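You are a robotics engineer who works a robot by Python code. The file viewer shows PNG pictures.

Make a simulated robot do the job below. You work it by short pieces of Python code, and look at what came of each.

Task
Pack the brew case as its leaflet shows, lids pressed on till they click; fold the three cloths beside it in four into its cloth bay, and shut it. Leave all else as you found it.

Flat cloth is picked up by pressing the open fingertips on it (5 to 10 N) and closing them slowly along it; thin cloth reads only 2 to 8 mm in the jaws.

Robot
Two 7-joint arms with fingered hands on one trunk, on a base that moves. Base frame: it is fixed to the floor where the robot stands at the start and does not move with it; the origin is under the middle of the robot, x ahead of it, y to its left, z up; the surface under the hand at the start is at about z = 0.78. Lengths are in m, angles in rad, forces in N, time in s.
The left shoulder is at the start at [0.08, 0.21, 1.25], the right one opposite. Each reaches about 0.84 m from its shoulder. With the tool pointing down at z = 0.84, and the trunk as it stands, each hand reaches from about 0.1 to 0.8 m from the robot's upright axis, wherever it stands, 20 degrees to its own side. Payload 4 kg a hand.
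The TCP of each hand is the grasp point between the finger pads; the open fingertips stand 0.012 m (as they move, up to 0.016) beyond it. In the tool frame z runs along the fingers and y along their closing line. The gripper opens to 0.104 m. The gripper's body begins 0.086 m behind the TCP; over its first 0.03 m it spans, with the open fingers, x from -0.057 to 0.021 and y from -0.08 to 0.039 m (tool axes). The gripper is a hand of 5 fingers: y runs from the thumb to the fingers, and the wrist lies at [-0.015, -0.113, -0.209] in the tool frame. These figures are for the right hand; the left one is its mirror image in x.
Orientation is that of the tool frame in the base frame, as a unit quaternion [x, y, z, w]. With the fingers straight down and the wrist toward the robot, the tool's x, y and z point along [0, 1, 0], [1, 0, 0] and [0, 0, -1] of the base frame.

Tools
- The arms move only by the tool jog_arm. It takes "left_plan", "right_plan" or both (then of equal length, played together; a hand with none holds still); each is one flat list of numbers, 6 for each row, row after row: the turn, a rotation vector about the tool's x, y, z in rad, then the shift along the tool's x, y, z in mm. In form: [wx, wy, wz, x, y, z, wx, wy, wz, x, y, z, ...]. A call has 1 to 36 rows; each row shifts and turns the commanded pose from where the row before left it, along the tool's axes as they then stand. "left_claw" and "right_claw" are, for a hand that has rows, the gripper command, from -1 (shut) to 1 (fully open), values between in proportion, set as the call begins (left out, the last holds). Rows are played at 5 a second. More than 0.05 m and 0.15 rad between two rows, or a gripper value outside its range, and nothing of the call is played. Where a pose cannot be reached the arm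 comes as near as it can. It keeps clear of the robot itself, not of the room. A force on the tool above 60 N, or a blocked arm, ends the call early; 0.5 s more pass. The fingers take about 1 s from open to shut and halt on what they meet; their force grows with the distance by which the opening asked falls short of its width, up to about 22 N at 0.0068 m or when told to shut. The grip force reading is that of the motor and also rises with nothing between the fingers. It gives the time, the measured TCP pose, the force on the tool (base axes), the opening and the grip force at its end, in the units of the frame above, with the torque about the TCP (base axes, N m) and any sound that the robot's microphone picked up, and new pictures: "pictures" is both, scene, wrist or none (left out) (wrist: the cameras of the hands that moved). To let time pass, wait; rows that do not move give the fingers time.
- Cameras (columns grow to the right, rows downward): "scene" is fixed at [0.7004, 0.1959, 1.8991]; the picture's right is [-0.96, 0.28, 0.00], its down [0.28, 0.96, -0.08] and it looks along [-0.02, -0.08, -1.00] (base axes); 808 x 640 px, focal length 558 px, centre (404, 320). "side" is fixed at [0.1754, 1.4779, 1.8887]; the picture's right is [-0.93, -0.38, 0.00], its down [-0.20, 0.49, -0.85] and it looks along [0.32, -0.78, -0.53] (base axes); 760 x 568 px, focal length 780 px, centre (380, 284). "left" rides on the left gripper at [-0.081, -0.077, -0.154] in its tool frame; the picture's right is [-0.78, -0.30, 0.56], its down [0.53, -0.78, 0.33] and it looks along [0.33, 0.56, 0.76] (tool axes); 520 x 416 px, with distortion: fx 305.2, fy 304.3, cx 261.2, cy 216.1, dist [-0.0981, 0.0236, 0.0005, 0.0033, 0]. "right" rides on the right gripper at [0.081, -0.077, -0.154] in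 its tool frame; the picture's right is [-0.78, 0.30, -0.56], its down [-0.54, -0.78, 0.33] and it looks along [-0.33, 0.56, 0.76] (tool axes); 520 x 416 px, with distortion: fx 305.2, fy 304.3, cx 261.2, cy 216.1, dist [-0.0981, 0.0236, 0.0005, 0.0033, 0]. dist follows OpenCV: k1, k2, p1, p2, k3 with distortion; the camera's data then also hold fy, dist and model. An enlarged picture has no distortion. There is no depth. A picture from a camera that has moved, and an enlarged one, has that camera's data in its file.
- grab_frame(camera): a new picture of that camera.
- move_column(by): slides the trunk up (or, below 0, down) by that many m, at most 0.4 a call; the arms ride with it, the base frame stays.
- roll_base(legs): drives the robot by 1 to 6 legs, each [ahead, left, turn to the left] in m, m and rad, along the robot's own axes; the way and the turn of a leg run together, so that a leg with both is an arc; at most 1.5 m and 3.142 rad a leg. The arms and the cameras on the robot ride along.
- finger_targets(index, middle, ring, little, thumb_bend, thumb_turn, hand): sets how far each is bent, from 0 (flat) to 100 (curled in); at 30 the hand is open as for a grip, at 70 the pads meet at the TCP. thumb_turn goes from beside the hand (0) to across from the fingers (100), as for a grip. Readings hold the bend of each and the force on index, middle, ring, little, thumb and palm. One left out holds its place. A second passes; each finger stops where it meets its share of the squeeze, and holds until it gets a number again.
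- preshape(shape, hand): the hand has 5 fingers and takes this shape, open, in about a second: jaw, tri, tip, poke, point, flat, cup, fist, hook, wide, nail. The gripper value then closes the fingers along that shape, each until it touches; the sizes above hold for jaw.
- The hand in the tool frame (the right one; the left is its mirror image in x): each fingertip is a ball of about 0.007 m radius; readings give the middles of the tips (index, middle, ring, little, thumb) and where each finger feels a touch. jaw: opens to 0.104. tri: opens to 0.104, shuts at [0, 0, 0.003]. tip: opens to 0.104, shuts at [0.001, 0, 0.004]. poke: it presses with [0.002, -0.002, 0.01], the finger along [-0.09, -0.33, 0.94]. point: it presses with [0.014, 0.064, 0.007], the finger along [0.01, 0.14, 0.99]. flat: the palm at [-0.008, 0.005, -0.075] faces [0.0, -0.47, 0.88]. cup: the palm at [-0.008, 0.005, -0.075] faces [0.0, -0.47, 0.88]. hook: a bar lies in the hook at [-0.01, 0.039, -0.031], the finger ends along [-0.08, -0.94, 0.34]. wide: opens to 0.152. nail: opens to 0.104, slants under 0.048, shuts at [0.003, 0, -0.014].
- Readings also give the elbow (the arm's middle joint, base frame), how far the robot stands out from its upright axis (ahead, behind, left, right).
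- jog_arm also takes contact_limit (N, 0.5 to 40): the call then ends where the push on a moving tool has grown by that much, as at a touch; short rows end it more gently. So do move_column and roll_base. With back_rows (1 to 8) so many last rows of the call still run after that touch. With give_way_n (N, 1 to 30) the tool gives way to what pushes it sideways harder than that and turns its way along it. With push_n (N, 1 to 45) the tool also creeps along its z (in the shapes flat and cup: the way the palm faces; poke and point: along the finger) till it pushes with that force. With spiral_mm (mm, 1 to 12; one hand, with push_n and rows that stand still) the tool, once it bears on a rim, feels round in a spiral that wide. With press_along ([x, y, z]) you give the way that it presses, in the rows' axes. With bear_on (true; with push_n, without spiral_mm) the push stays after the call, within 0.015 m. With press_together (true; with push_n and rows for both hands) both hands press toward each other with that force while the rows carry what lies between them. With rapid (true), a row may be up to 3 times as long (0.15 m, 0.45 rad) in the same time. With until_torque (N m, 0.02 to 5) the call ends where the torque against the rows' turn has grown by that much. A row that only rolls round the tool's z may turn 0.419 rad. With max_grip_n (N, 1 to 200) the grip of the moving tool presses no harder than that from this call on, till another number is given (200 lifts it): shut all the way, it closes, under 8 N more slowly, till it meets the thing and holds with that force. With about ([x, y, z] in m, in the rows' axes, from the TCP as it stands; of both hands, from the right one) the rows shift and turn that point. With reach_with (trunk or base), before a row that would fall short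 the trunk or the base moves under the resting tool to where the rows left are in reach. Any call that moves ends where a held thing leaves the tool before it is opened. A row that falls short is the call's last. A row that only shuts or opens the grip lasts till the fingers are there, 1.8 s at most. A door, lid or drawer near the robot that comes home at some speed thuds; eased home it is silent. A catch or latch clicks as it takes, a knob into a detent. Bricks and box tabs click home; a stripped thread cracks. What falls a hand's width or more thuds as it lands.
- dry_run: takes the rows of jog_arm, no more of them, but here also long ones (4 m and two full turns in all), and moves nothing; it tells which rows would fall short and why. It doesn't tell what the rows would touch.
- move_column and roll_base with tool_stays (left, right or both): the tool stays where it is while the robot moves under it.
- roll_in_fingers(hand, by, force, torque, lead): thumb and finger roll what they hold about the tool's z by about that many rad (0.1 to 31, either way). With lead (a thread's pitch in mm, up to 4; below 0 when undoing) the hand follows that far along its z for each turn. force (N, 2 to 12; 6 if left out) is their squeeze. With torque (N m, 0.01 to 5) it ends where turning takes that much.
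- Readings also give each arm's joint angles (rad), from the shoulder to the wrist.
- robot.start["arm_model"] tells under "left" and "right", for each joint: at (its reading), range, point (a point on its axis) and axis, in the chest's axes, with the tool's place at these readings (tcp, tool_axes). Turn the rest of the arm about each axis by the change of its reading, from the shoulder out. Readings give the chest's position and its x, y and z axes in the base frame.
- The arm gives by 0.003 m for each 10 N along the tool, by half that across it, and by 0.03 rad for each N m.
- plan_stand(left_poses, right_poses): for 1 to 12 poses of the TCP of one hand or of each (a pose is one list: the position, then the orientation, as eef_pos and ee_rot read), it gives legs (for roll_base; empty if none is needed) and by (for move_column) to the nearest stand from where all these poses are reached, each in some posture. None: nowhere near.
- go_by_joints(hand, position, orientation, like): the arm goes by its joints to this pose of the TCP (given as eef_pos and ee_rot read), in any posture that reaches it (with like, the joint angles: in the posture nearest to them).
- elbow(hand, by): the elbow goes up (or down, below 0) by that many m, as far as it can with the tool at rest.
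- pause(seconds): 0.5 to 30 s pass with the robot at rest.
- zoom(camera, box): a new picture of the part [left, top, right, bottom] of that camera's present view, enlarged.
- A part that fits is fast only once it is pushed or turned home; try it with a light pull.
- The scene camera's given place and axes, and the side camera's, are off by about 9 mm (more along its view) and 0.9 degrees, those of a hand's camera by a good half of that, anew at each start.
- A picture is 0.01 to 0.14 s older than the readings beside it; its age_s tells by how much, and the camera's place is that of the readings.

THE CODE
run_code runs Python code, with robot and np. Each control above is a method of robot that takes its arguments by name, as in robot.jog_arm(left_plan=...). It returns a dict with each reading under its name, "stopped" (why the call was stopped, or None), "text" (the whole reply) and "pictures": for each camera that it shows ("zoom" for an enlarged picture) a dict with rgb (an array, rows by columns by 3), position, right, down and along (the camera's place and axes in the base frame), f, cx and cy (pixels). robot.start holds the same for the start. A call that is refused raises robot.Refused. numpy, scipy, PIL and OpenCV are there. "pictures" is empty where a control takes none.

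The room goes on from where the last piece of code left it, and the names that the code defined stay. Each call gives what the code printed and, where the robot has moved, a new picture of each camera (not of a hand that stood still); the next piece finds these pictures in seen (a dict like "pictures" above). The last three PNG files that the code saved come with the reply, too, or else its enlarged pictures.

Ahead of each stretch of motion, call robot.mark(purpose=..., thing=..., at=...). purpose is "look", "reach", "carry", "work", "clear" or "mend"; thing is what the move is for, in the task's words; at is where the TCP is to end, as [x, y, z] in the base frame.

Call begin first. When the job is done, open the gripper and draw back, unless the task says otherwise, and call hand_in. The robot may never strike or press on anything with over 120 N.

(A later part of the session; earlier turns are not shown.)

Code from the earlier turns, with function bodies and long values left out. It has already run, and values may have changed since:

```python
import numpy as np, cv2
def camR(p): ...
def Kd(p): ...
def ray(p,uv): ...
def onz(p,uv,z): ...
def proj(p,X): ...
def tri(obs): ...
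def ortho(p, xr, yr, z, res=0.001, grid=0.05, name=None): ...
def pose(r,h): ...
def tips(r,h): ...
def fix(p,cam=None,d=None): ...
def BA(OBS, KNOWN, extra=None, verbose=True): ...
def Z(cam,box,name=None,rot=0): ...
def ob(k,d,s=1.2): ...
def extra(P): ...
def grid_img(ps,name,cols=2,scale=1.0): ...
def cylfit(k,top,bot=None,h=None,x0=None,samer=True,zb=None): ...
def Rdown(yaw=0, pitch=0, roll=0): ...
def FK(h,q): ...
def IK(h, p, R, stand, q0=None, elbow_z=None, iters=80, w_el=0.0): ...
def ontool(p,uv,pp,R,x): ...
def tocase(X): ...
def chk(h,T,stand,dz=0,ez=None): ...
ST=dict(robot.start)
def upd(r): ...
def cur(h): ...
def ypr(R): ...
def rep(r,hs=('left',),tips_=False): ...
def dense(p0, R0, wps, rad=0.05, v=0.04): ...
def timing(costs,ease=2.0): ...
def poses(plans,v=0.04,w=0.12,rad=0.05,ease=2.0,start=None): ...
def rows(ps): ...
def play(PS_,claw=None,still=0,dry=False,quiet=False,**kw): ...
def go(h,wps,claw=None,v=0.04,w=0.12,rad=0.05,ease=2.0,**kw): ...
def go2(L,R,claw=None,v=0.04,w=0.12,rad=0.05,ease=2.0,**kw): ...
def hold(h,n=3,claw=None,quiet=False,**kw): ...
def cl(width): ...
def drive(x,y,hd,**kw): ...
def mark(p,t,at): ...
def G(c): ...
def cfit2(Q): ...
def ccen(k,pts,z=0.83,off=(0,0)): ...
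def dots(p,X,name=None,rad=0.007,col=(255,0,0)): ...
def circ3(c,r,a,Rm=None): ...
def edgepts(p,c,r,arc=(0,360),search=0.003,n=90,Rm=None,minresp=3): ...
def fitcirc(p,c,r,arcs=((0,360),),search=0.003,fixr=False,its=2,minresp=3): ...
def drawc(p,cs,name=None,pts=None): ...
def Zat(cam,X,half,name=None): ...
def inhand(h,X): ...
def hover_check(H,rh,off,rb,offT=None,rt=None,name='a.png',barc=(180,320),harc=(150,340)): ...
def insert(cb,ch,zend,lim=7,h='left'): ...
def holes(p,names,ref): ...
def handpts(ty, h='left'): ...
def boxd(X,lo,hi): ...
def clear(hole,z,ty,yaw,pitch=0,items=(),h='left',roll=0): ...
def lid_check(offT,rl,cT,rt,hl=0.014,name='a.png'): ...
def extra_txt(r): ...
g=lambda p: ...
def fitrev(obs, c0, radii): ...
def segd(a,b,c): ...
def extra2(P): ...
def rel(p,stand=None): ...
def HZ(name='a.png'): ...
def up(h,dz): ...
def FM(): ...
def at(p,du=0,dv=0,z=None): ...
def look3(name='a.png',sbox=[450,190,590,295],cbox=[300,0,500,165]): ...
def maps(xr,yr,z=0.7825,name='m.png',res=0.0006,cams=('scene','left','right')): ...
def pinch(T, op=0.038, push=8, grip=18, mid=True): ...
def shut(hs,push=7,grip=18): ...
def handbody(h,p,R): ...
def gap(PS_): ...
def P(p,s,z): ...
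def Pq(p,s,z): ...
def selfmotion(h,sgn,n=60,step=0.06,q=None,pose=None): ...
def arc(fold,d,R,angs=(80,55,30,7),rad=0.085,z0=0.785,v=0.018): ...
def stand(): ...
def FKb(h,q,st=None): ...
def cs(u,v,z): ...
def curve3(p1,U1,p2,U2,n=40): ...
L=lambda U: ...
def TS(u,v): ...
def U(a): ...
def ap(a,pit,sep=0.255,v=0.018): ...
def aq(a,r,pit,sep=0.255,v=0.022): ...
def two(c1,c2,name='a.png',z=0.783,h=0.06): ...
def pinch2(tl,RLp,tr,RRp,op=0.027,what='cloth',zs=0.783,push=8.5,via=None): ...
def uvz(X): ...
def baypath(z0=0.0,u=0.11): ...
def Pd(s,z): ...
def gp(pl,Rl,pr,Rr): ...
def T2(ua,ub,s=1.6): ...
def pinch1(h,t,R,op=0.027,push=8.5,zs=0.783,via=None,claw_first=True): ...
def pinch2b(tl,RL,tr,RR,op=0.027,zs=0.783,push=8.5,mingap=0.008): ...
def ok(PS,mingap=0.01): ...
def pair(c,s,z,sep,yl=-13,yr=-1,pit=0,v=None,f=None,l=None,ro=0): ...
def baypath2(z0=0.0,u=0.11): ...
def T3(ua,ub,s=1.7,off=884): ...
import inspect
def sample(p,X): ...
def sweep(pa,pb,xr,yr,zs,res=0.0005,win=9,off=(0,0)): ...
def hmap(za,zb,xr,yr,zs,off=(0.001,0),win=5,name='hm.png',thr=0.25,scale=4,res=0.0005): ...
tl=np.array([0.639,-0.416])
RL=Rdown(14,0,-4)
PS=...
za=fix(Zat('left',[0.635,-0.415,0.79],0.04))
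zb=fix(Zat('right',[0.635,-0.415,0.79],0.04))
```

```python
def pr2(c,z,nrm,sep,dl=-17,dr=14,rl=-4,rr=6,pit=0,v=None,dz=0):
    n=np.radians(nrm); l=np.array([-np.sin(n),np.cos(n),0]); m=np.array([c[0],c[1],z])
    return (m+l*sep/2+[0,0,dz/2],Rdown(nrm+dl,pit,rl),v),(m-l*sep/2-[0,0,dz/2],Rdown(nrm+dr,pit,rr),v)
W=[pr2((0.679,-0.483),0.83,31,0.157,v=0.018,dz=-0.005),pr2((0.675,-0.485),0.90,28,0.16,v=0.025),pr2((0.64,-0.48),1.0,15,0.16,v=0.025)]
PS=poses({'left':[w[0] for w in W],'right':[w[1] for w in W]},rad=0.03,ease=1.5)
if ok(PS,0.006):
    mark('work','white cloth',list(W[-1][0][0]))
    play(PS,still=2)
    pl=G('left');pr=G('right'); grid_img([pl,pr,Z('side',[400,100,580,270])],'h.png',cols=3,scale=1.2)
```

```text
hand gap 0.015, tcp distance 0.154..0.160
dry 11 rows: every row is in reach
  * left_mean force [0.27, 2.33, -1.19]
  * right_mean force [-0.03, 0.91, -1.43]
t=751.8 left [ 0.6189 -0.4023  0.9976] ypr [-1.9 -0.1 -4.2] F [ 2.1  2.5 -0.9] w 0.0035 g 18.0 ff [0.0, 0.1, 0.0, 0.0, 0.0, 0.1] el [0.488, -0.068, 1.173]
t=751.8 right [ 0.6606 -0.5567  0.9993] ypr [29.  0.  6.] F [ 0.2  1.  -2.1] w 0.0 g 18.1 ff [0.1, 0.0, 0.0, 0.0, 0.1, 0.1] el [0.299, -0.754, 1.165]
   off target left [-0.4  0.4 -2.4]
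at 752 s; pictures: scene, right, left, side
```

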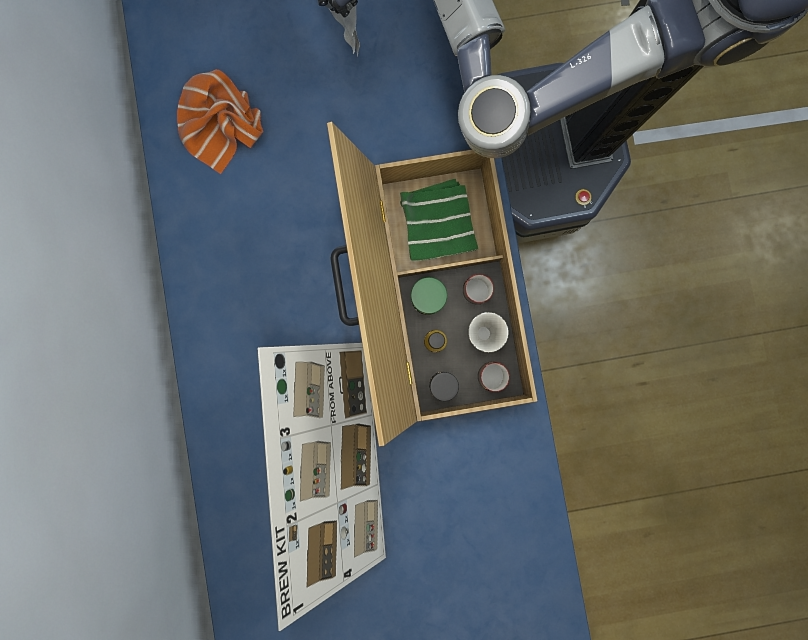

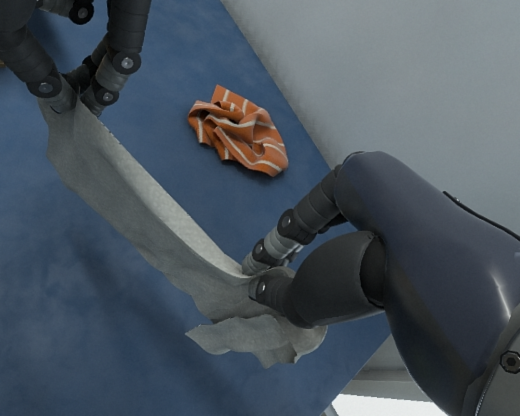

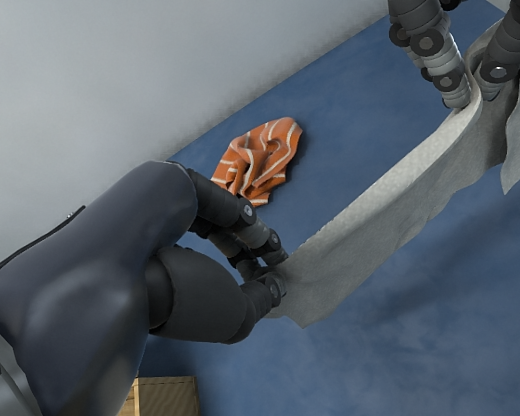

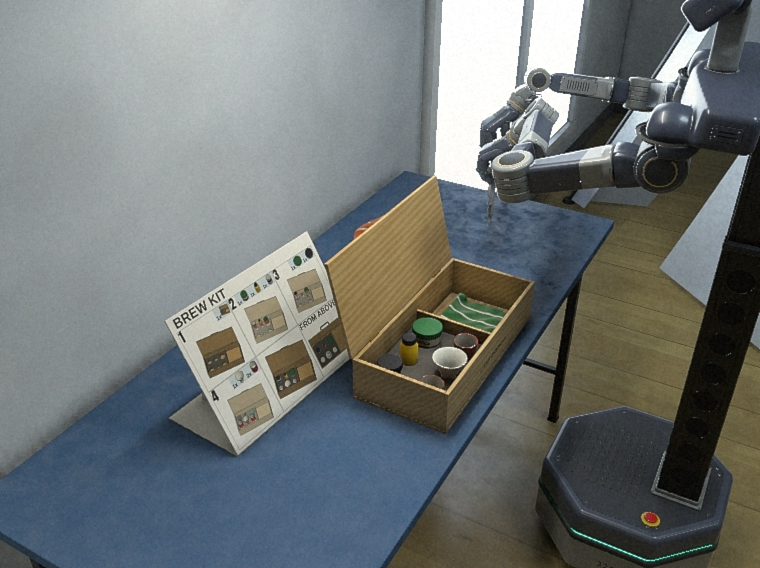

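```python
a=Z('right',[160,230,360,390]); b=Z('left',[380,0,520,220]); c=Z('scene',[300,0,400,80]); d=Z('side',[450,130,550,240])
grid_img([a,b,c,d],'a.png',cols=2,scale=1.2)
print([x['rgb'].shape for x in (a,b,c,d)])
```

```text
[(417, 520, 3), (417, 520, 3), (640, 808, 3), (568, 760, 3)]
at 752 s; pictures: a.png
```

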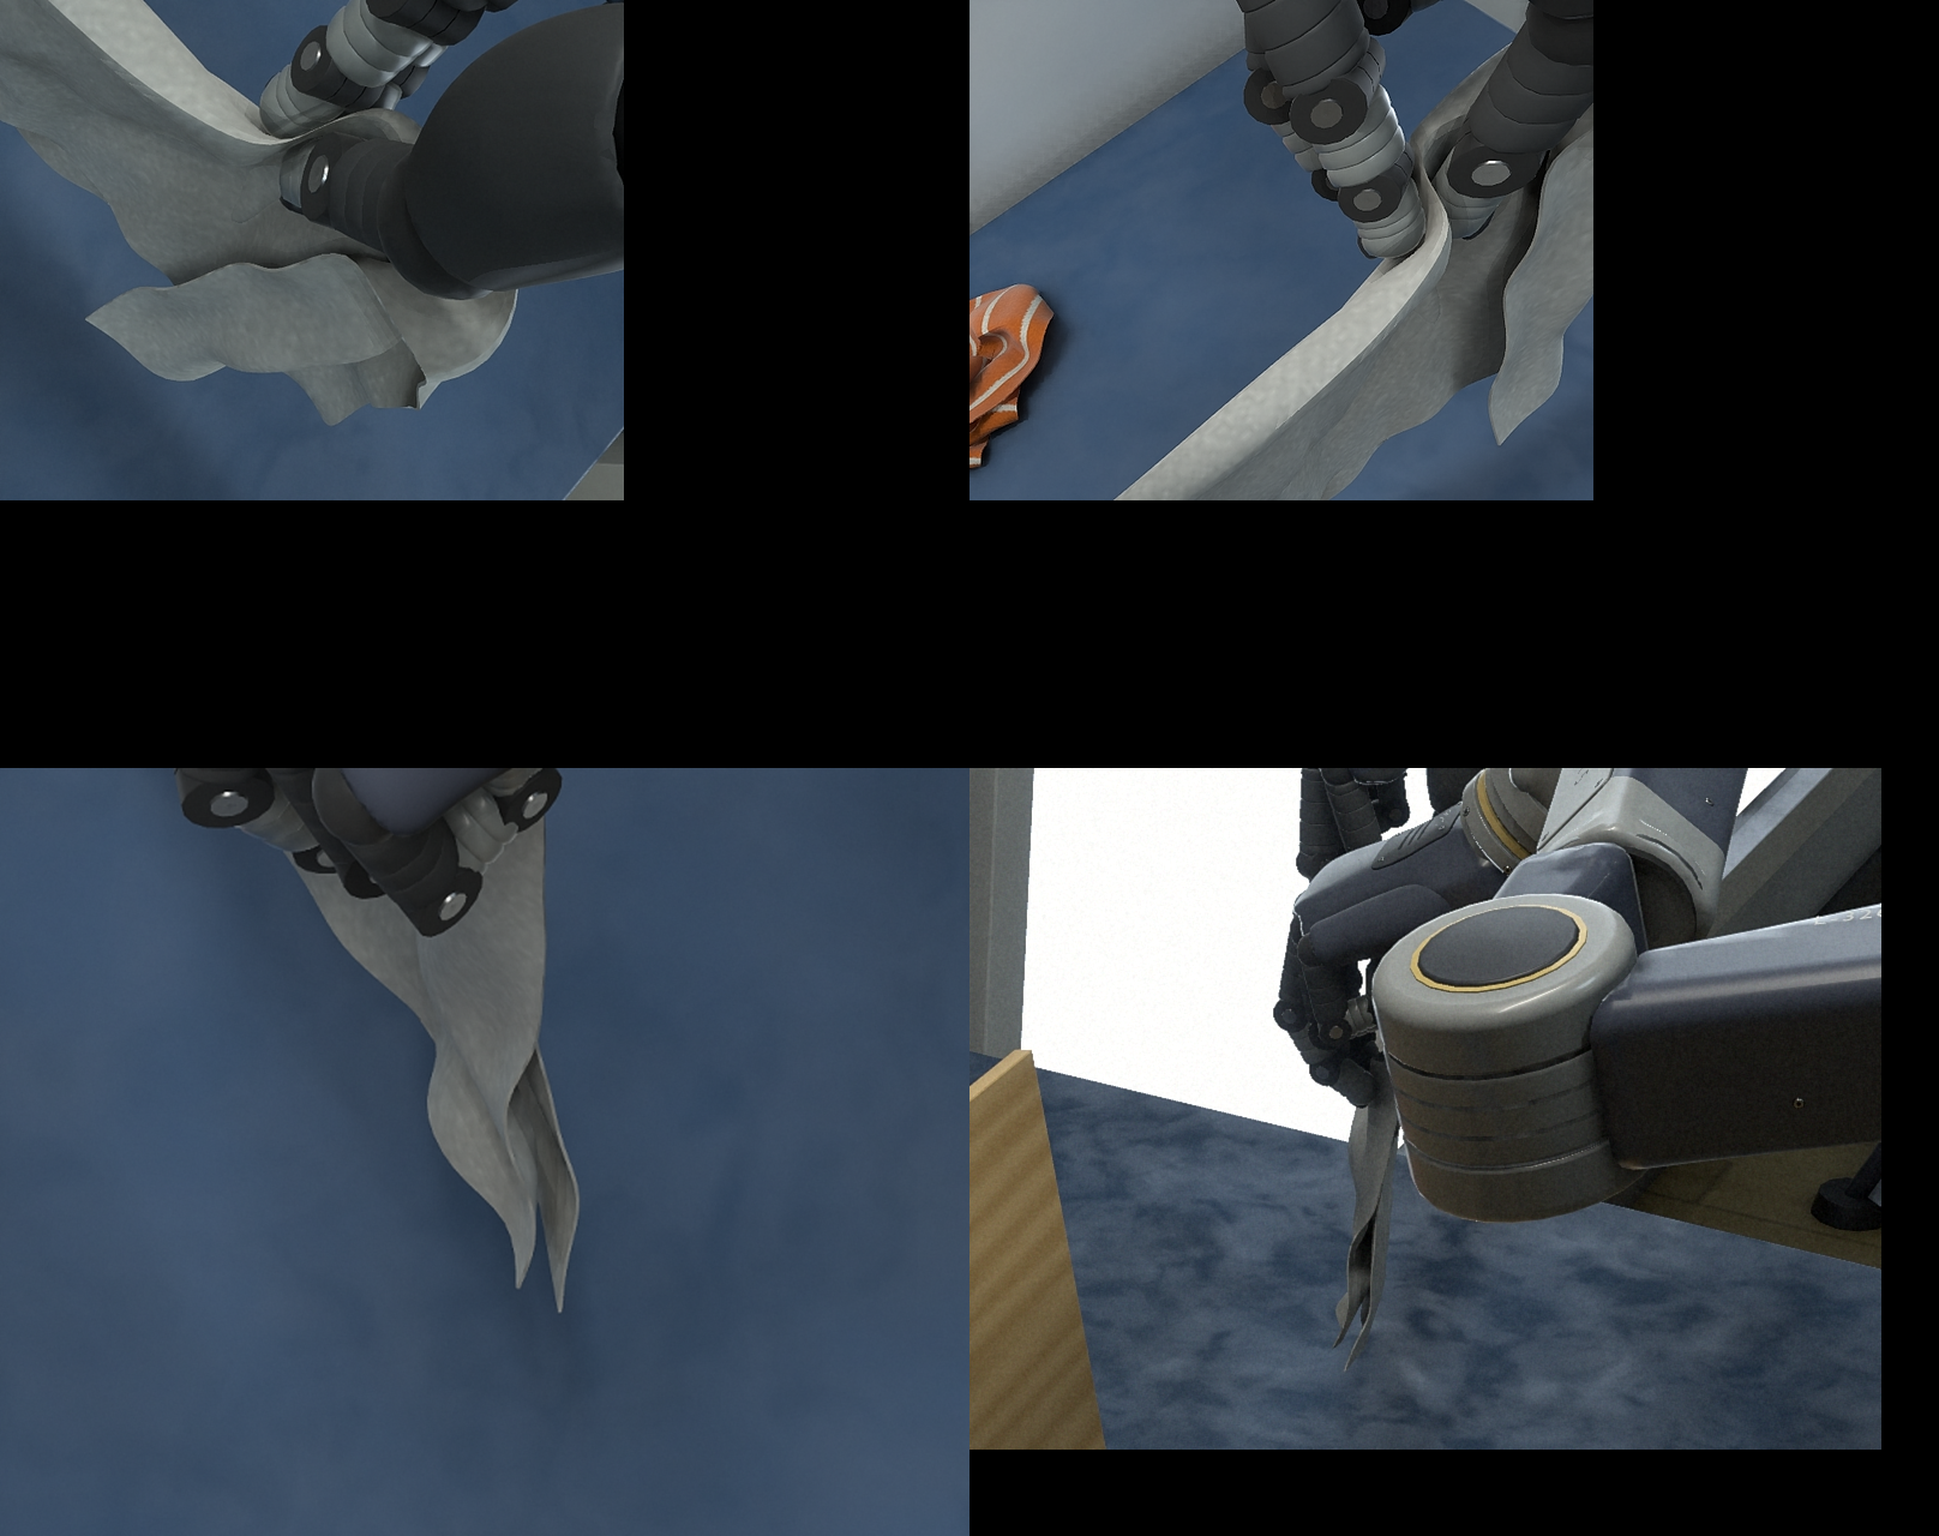

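```python
print(tri([(fix(a),np.array([87,320])/1.2),(fix(b),np.array([1499-969,444])/1.2)]))
print(tri([(fix(c),np.array([560,1312-768])/1.2),(fix(d),np.array([1346-969,1372-768])/1.2)]))
print(tri([(fix(c),np.array([518,1289-768])/1.2),(fix(d),np.array([1336-969,1346-768])/1.2)]))
a2=Z('right',[215,290,345,385]); b2=Z('left',[460,10,520,200]); 
im=np.clip((a2['rgb'].astype(float)-40)*2.2,0,255).astype(np.uint8); im2=np.clip((b2['rgb'].astype(float)-30)*2,0,255).astype(np.uint8)
grid_img([im,im2],'a.png',scale=1.8)
```

```text
(array([ 0.6265, -0.5688,  0.8922]), [1.264025830933687, 1.0317814877129772])
(array([ 0.6169, -0.3701,  0.8719]), [3.2449979976472476, 1.427085846657352])
(array([ 0.6235, -0.3714,  0.8826]), [6.895131701324646, 3.0073376645754304])
at 752 s; pictures: a.png
```

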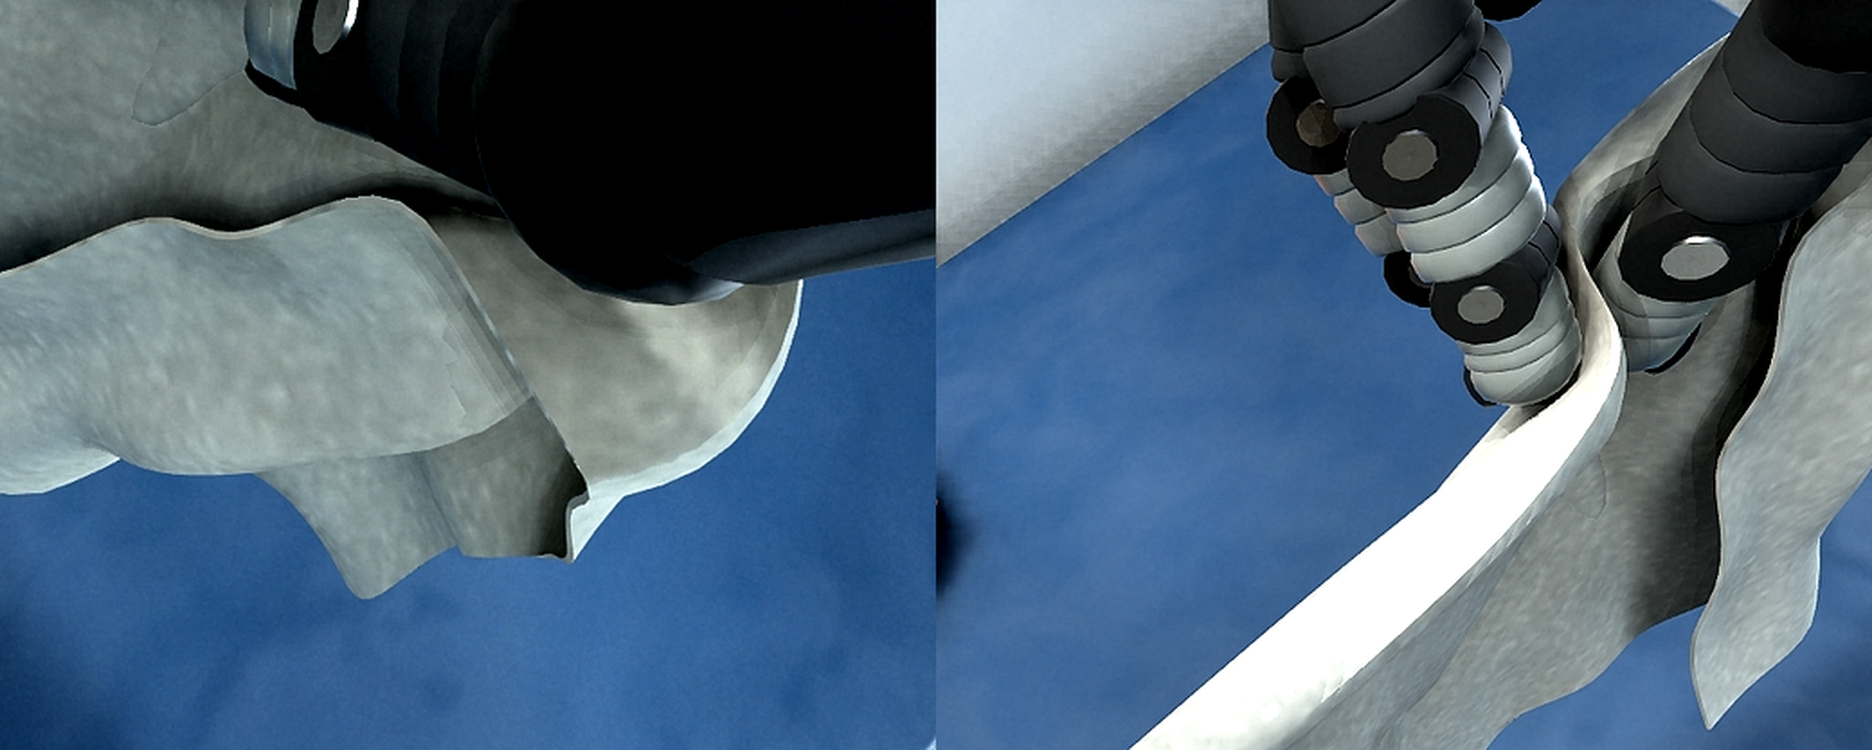

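```python
n=np.radians(-7); f2=np.array([np.cos(n),np.sin(n)]); l2=np.array([-np.sin(n),np.cos(n)])
C=np.array([0.445,-0.43])
W=[pr2((0.55,-0.47),0.99,5,0.16,v=0.03),pr2(C,0.957,-7,0.16,v=0.025)]
for s,t,z,pit in [(0.02,0.008,0.915,-6),(0.05,0.022,0.893,-12),(0.14,0.06,0.82,-20),(0.165,0.072,0.808,-22)]:
    W.append(pr2(C+f2*s+l2*t,z,-7,0.16,pit=pit,v=0.016,dl=-15,dr=13))
PS=poses({'left':[w[0] for w in W],'right':[w[1] for w in W]},rad=0.025,ease=1.5)
print(W[-1][0][0],W[-1][1][0])
if ok(PS,0.006):
    mark('work','white cloth',list(W[-1][0][0]))
    play(PS)
    pl=G('left');pr=G('right'); grid_img([pl,pr],'h.png',cols=2,scale=1.7)
```

```text
[ 0.6273 -0.2992  0.808 ] [ 0.6078 -0.458   0.808 ]
hand gap -0.020, tcp distance 0.159..0.160
dry 25 rows: every row is in reach
at 752 s; pictures: scene, side
```

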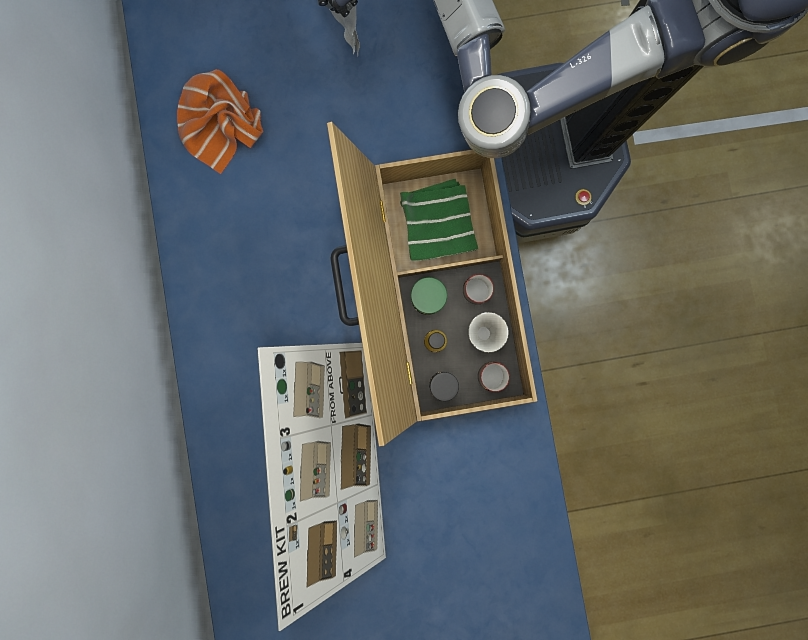

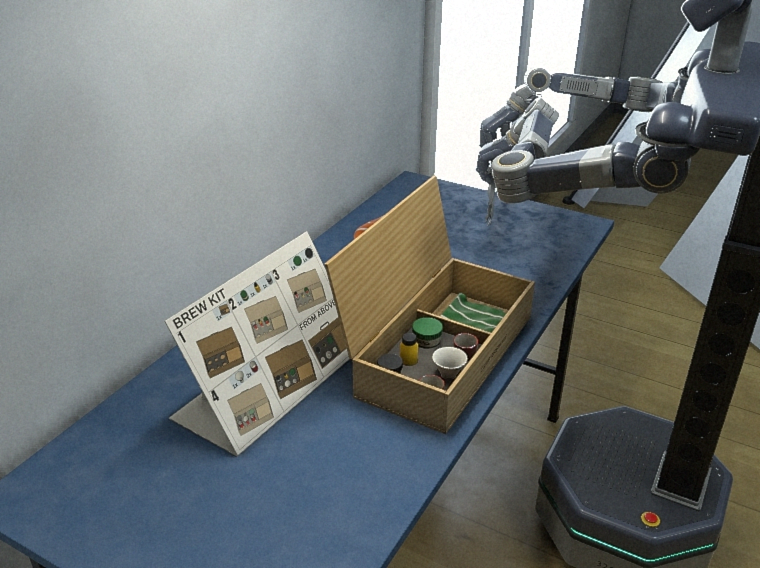

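```python
C=np.array([0.445,-0.445])
W=[pr2((0.55,-0.475),0.99,5,0.16,v=0.03),pr2(C,0.957,-7,0.16,v=0.025,dl=-14,dr=13,rl=-6,rr=7)]
for s,t,z,pit,ro in [(0.02,0.008,0.915,-5,8.5),(0.05,0.022,0.893,-10,10),(0.14,0.06,0.82,-17,12),(0.165,0.072,0.809,-18,12.5)]:
    W.append(pr2(C+f2*s+l2*t,z,-7,0.16,pit=pit,v=0.016,dl=-9,dr=9,rl=-ro,rr=ro))
PS=poses({'left':[w[0] for w in W],'right':[w[1] for w in W]},rad=0.025,ease=1.5)
print(W[-1][0][0],W[-1][1][0])
if ok(PS,0.006):
    mark('work','white cloth',list(W[-1][0][0]))
    play(PS)
    pl=G('left');pr=G('right'); grid_img([pl,pr],'h.png',cols=2,scale=1.7)
```

```text
[ 0.6273 -0.3142  0.809 ] [ 0.6078 -0.473   0.809 ]
hand gap 0.012, tcp distance 0.159..0.160
dry 25 rows: every row is in reach
t=757.8 left [ 0.6271 -0.3137  0.8091] ypr [-16.2 -18.  -12.6] F [ 0.   0.6 -0.6] w 0.0035 g 18.2 ff [0.1, 0.0, 0.0, 0.0, 0.0, 0.0] el [0.446, 0.008, 1.109]
t=757.8 right [ 0.6083 -0.4735  0.8089] ypr [  2.1 -17.8  12.3] F [-1.8  1.1 -1.1] w 0.0 g 17.7 ff [0.0, 0.1, 0.1, 0.1, 0.1, 0.1] el [0.307, -0.692, 1.072]
at 758 s; pictures: scene, right, left, side, h.png
```

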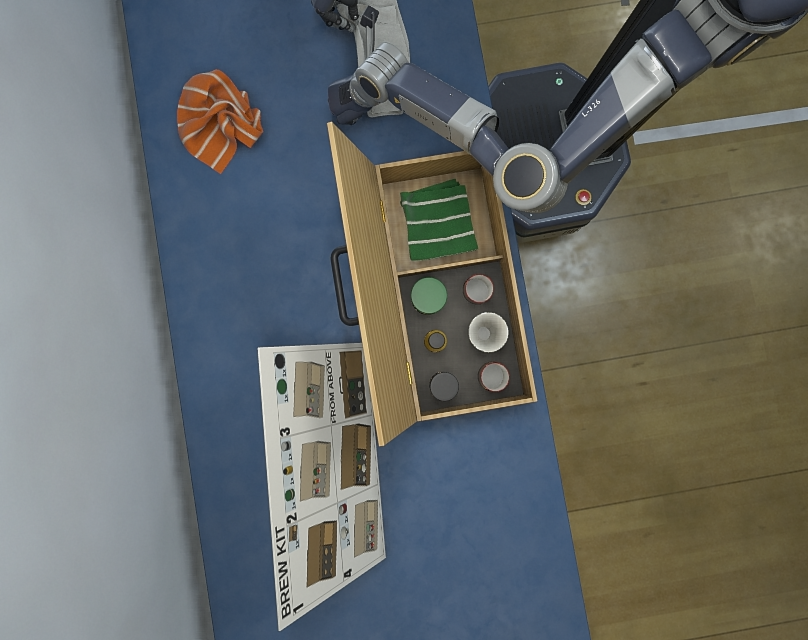

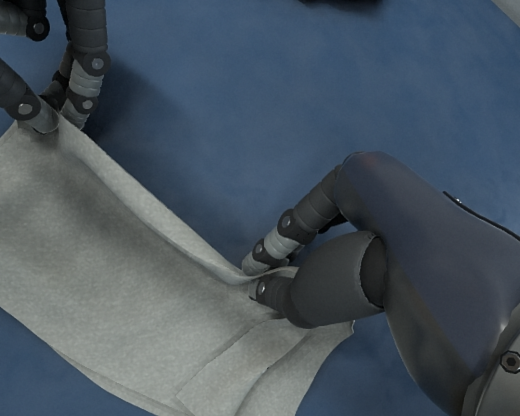

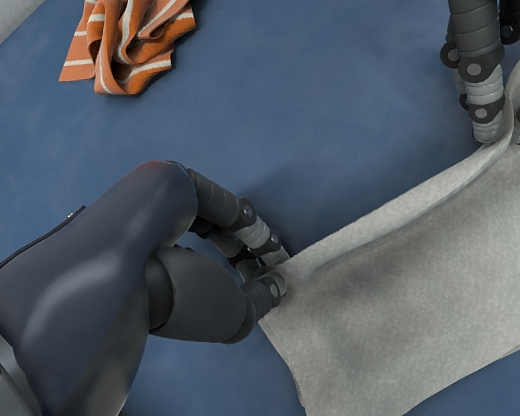

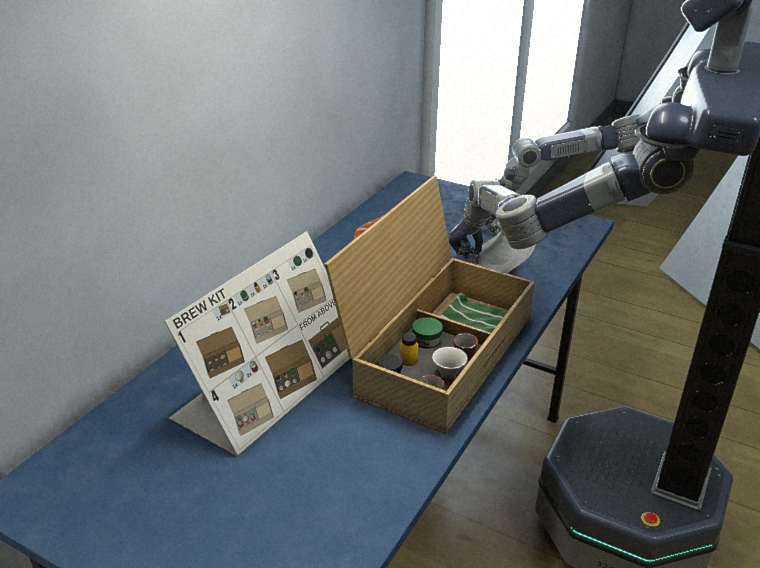

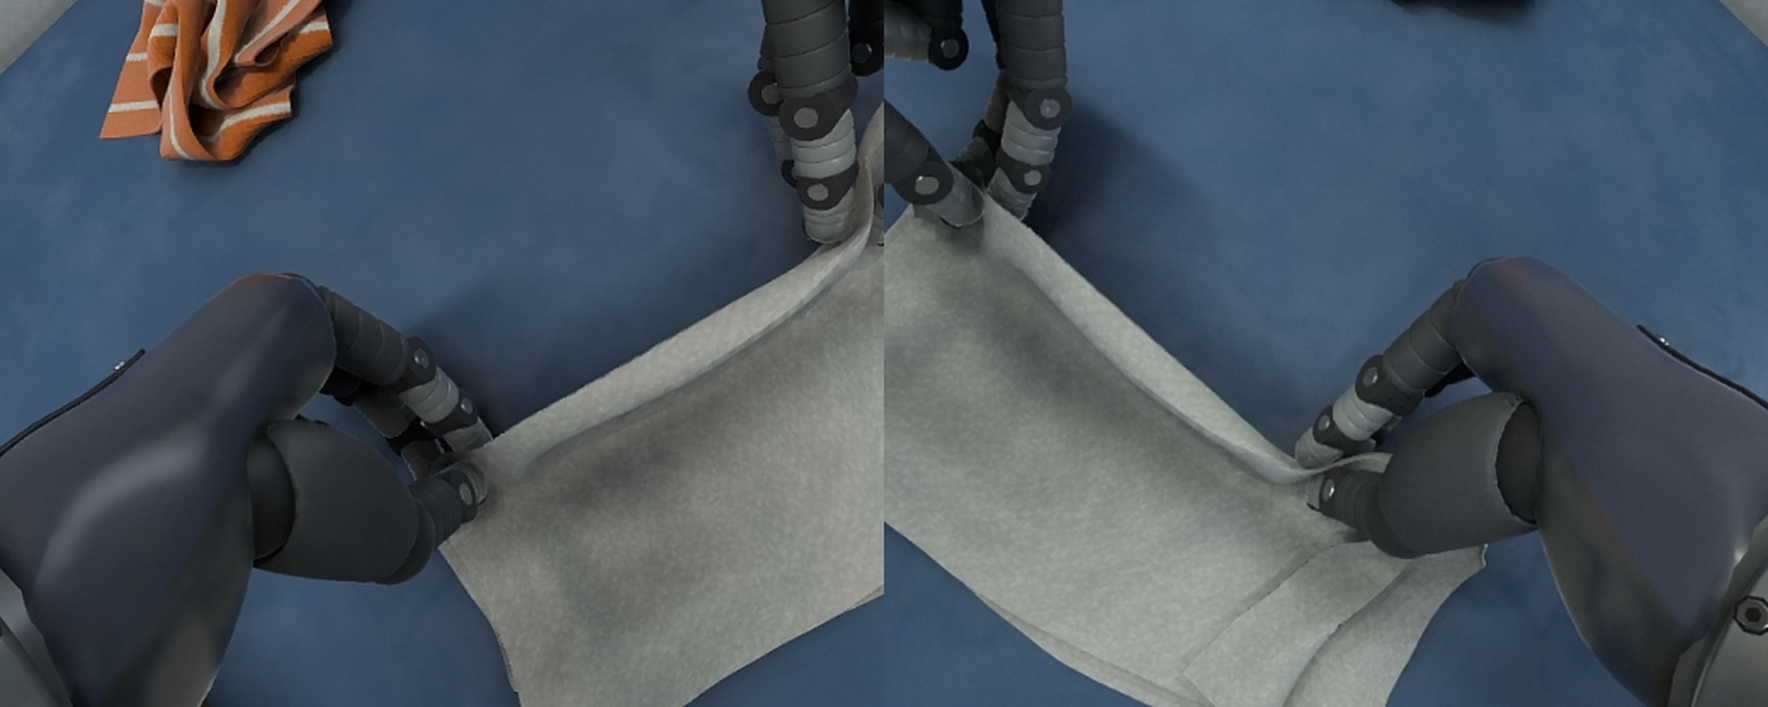

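```python
mark('reach','white cloth',[0.535,-0.555,0.865])
hold('right',2,claw=cl(0.04),max_grip_n=200,quiet=True)
PS=poses({'right':[([0.612,-0.476,0.835],Rdown(2,-16,12),0.014),([0.59,-0.52,0.865],Rdown(2,-8,8),0.025),([0.535,-0.555,0.865],Rdown(0,0,0),0.025)]},rad=0.025,ease=1.3)
if ok(PS,0.006):
    play(PS)
    maps((0.44,0.68),(-0.62,-0.26),res=0.0006)
    pr=G('right'); grid_img([pr],'h.png',scale=2)
```

```text
gap 0.024
dry 8 rows: every row is in reach
t=761.4 right [ 0.5349 -0.5548  0.8648] ypr [-0.2 -0.1  0.2] F [-0.5 -0.2 -1.7] w 0.0394 g 0.1 ff [0.0, 0.1, 0.1, 0.0, 0.1, 0.1] el [0.173, -0.742, 1.065]
at 761 s; pictures: scene, right, side, m.png
```

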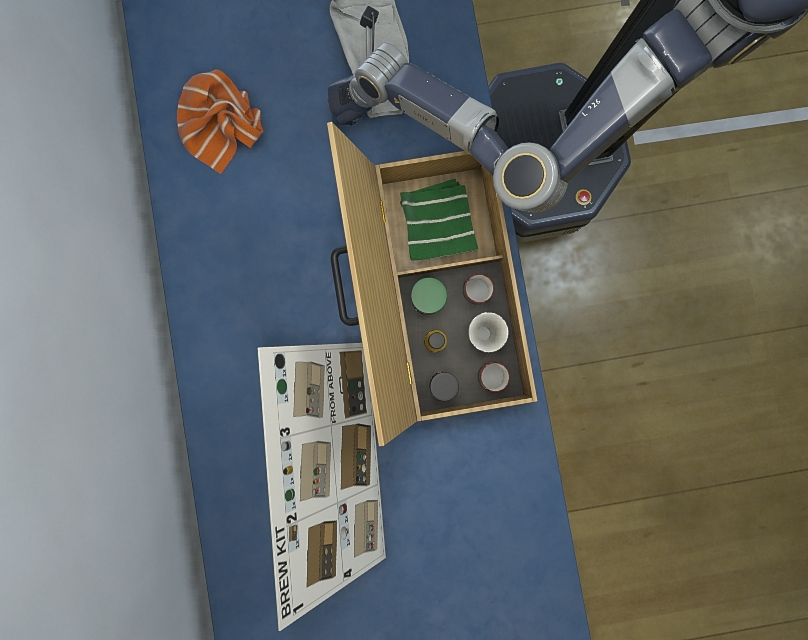

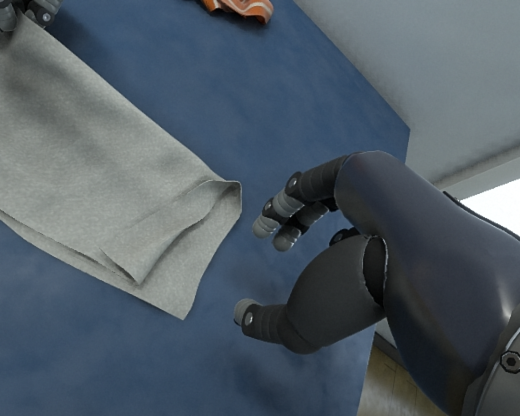

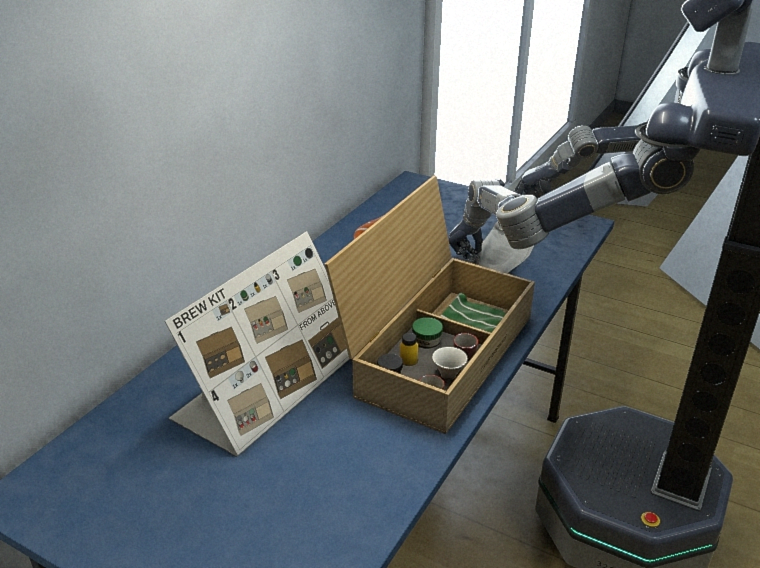

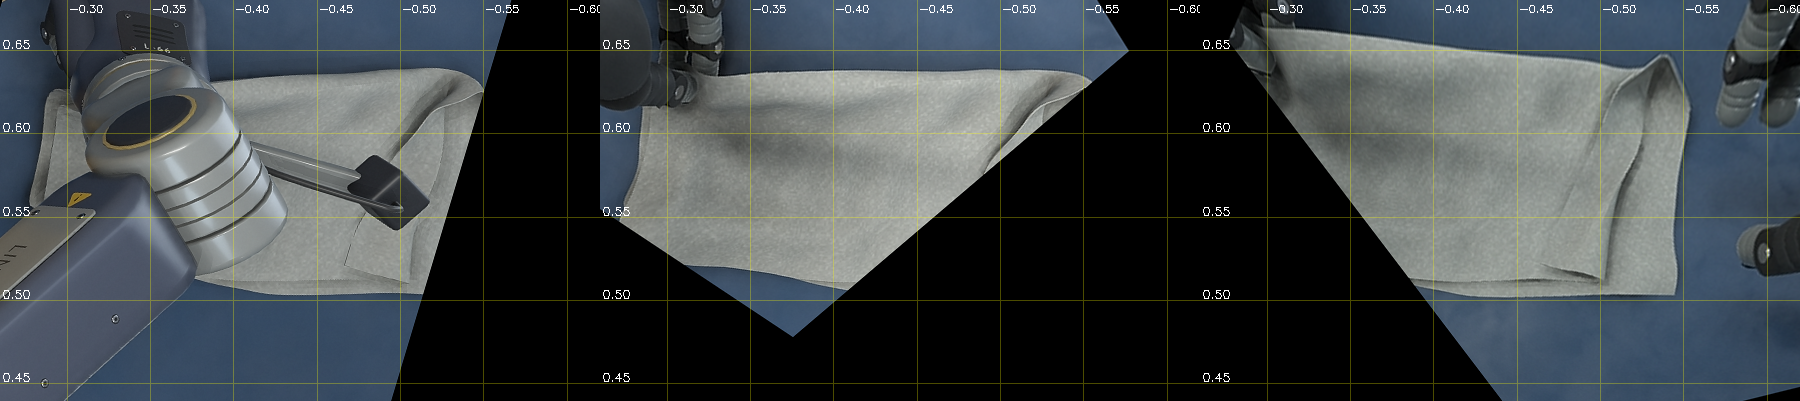

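```python
a=Z('right',[85,160,260,330]); b=Z('scene',[320,0,420,60]); c=Z('left',[440,60,520,200])
grid_img([a,c],'a.png',scale=1.8)
ortho(fix(a),(0.48,0.66),(-0.58,-0.44),0.783,0.0002,0.01,'b.png')
```

```text
at 761 s; pictures: a.png, b.png
```

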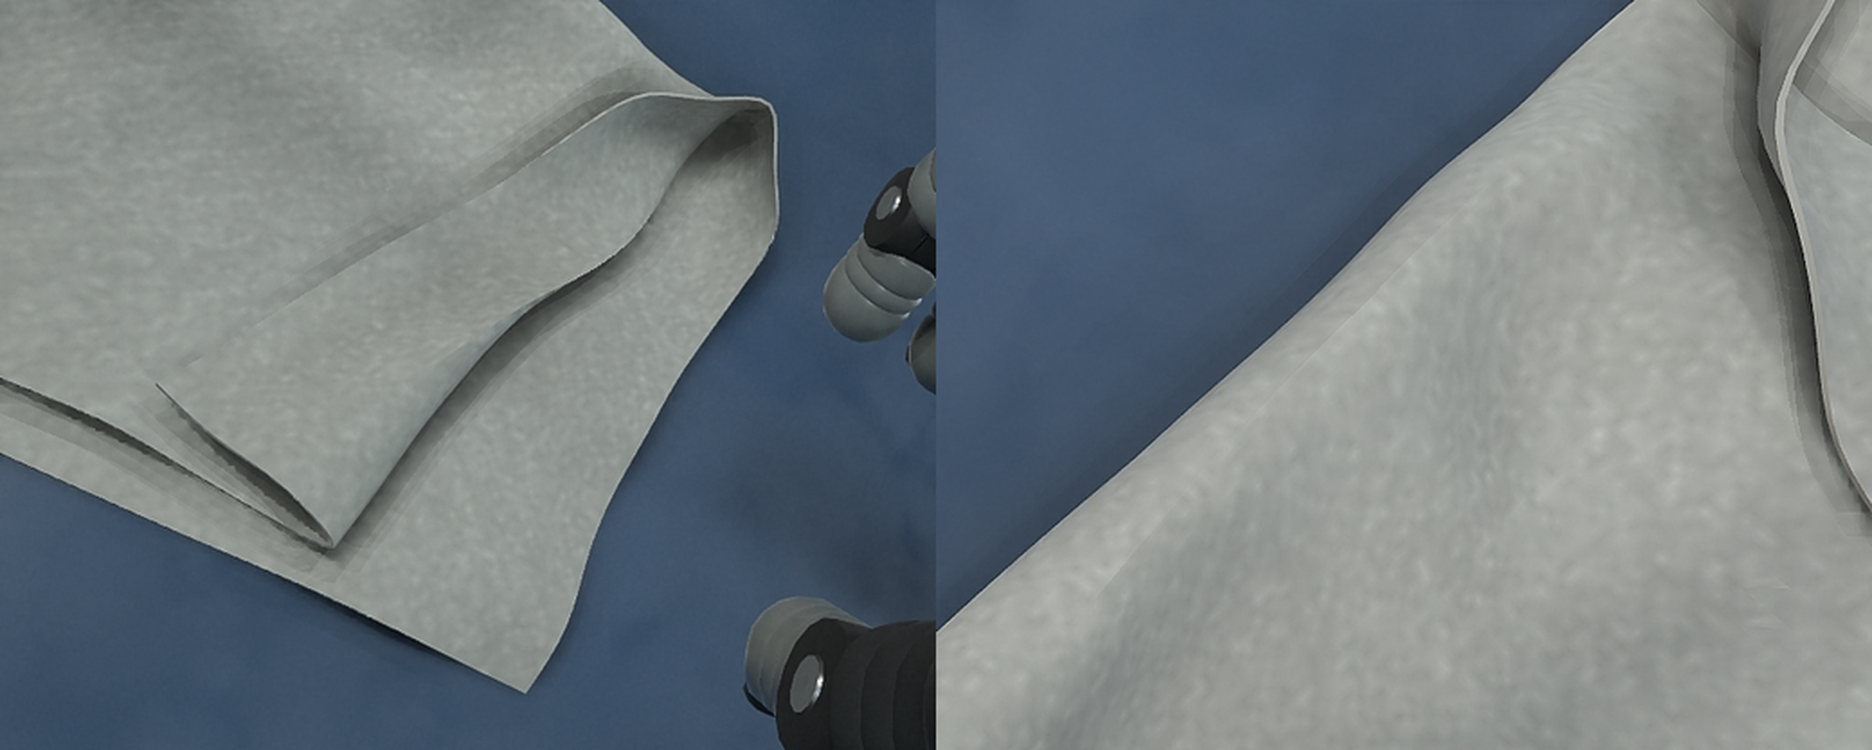

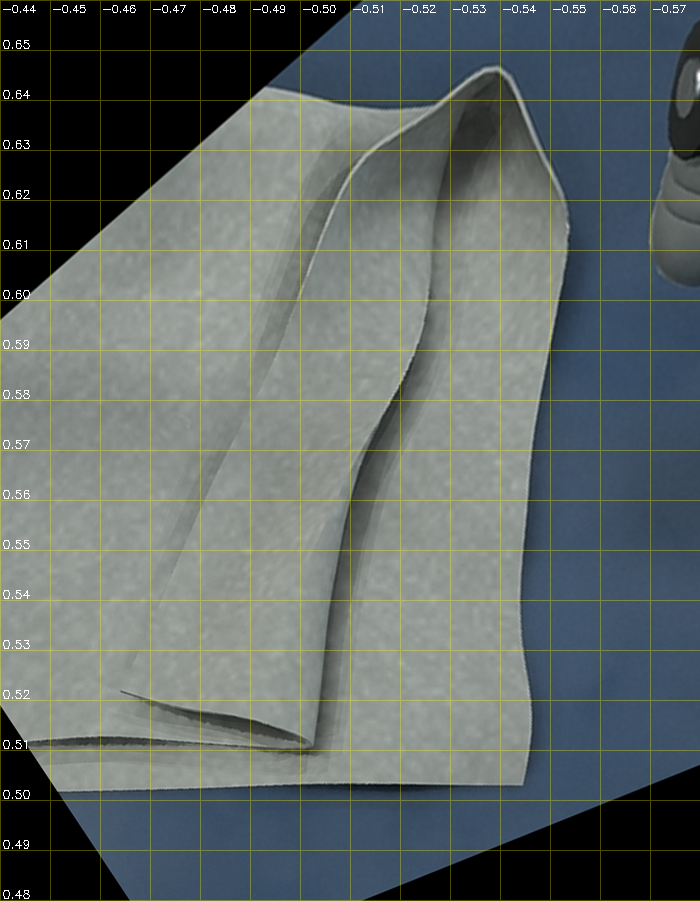

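```python
eR=np.array([(157,384),(250,328),(350,262),(450,205),(520,163),(590,120),(640,97),(700,96),(760,99)])/1.8
eL=np.array([(1866,495),(1835,440),(1818,370),(1808,270),(1795,210),(1780,140),(1790,75),(1815,25)])-[936,0]
from scipy.interpolate import interp1d
dense=interp1d(np.arange(len(eR)),eR,axis=0)(np.linspace(0,len(eR)-1,120))
fa,fc=fix(a),fix(c)
for q in eL/1.8:
    rs=[tri([(fa,d_),(fc,q)]) for d_ in dense]; i=int(np.argmin([sum(r_[1]) for r_ in rs])); print(np.round(rs[i][0],4),np.round(rs[i][1],1),np.round(dense[i]*1.8))
za=fix(Zat('left',[0.59,-0.45,0.785],0.06)); zb=fix(Zat('right',[0.59,-0.45,0.785],0.06))
_=hmap(za,zb,(0.53,0.65),(-0.52,-0.39),np.arange(0.776,0.815,0.0005),scale=3.4,off=(0.0005,0),win=6)
```

```text
[ 0.5766 -0.4885  0.7853] [0.3 0.5] [446. 207.]
[ 0.5832 -0.4915  0.7856] [0.3 0.5] [475. 190.]
[ 0.5904 -0.4951  0.7885] [0.7 1.3] [513. 167.]
[ 0.5992 -0.4999  0.7936] [0. 0.] [560. 138.]
[ 0.6049 -0.5028  0.7961] [0.1 0.3] [588. 121.]
[ 0.6116 -0.507   0.798 ] [0.1 0.3] [622. 105.]
[ 0.6161 -0.5116  0.8006] [0.1 0.3] [655.  97.]
[ 0.6181 -0.5157  0.8029] [0. 0.] [679.  96.]
at 761 s; pictures: hm.png
```

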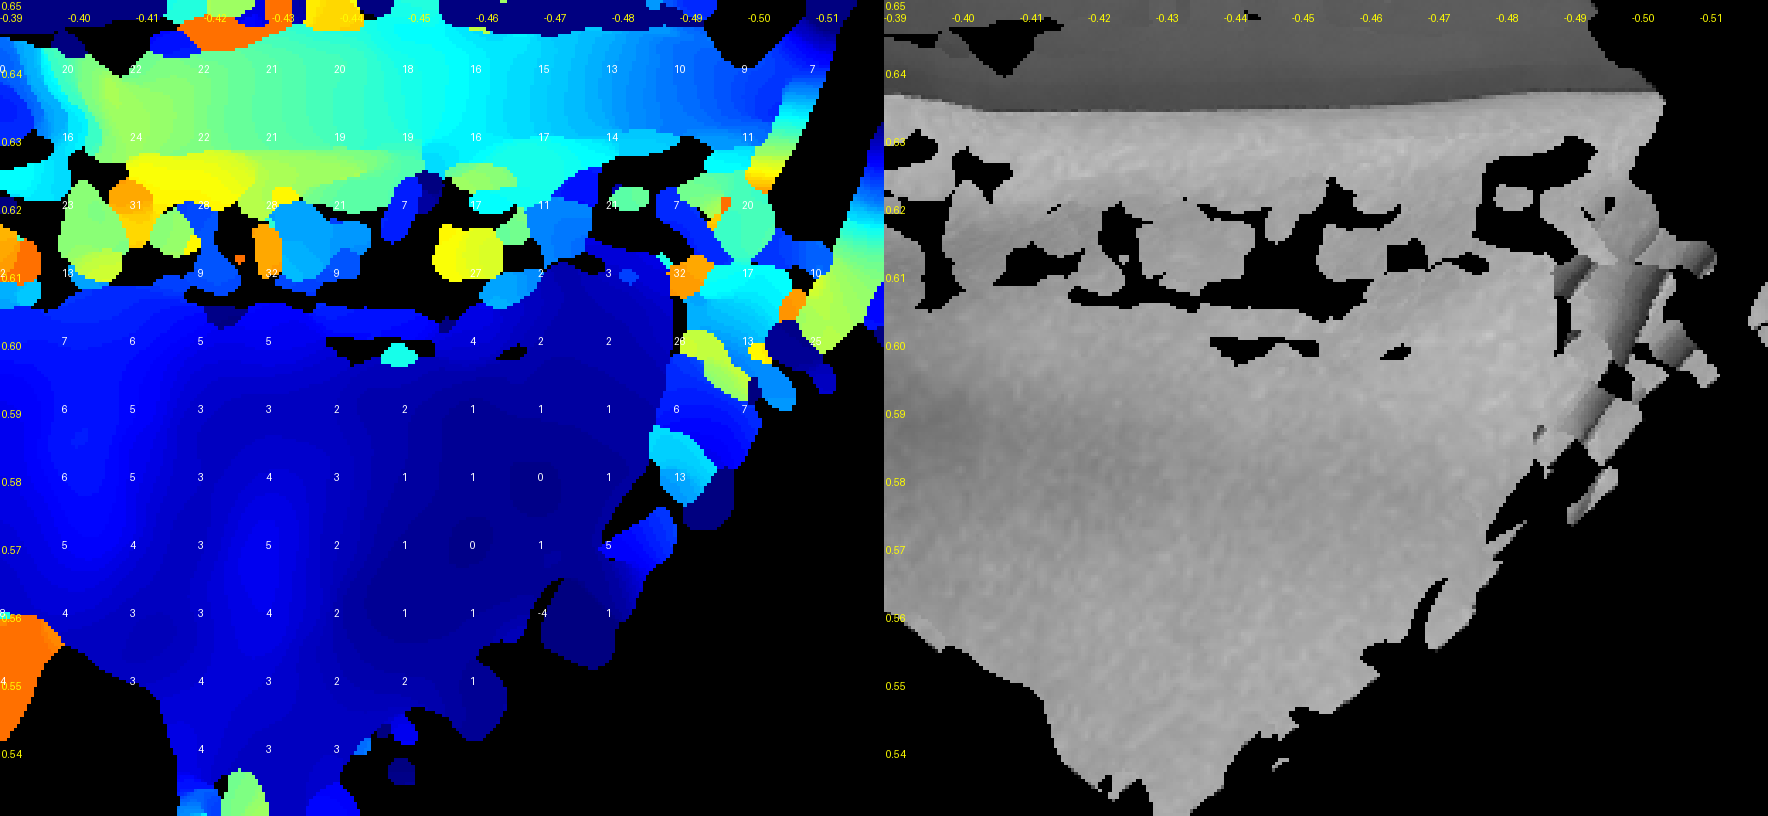

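```python
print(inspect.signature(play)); print(ST['right_fingertips'])
it=np.array(ST['right_fingertips'][0])
def tipw(x,y,z,R,v=None): return (np.array([x,y,z])-R.apply(it),R,v)
Ra=Rdown(55,-12); Rb2=Rdown(42,-12)
Wapp=[tipw(0.595,-0.495,0.835,Rdown(40,-8),0.03),tipw(0.603,-0.478,0.805,Ra,0.015),tipw(0.604,-0.482,0.7908,Ra,0.008)]
Wst=[tipw(0.603,-0.508,0.7905,Ra,0.008),tipw(0.59,-0.524,0.7912,Ra,0.008),tipw(0.556,-0.526,0.7915,Rb2,0.01),tipw(0.528,-0.53,0.7915,Rb2,0.01),tipw(0.515,-0.548,0.7915,Rb2,0.01),tipw(0.51,-0.56,0.82,Rb2,0.015)]
PS=poses({'right':Wapp+Wst},rad=0.008,ease=1.2); print(ok(PS,0.008))
```

```text
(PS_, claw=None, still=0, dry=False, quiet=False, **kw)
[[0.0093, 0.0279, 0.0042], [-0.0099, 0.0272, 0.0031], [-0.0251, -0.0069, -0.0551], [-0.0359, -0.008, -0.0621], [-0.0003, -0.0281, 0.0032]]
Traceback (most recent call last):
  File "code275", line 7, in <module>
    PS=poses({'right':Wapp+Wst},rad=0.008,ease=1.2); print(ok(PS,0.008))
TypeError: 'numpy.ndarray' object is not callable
at 761 s; pictures: none, as the robot has not moved
```

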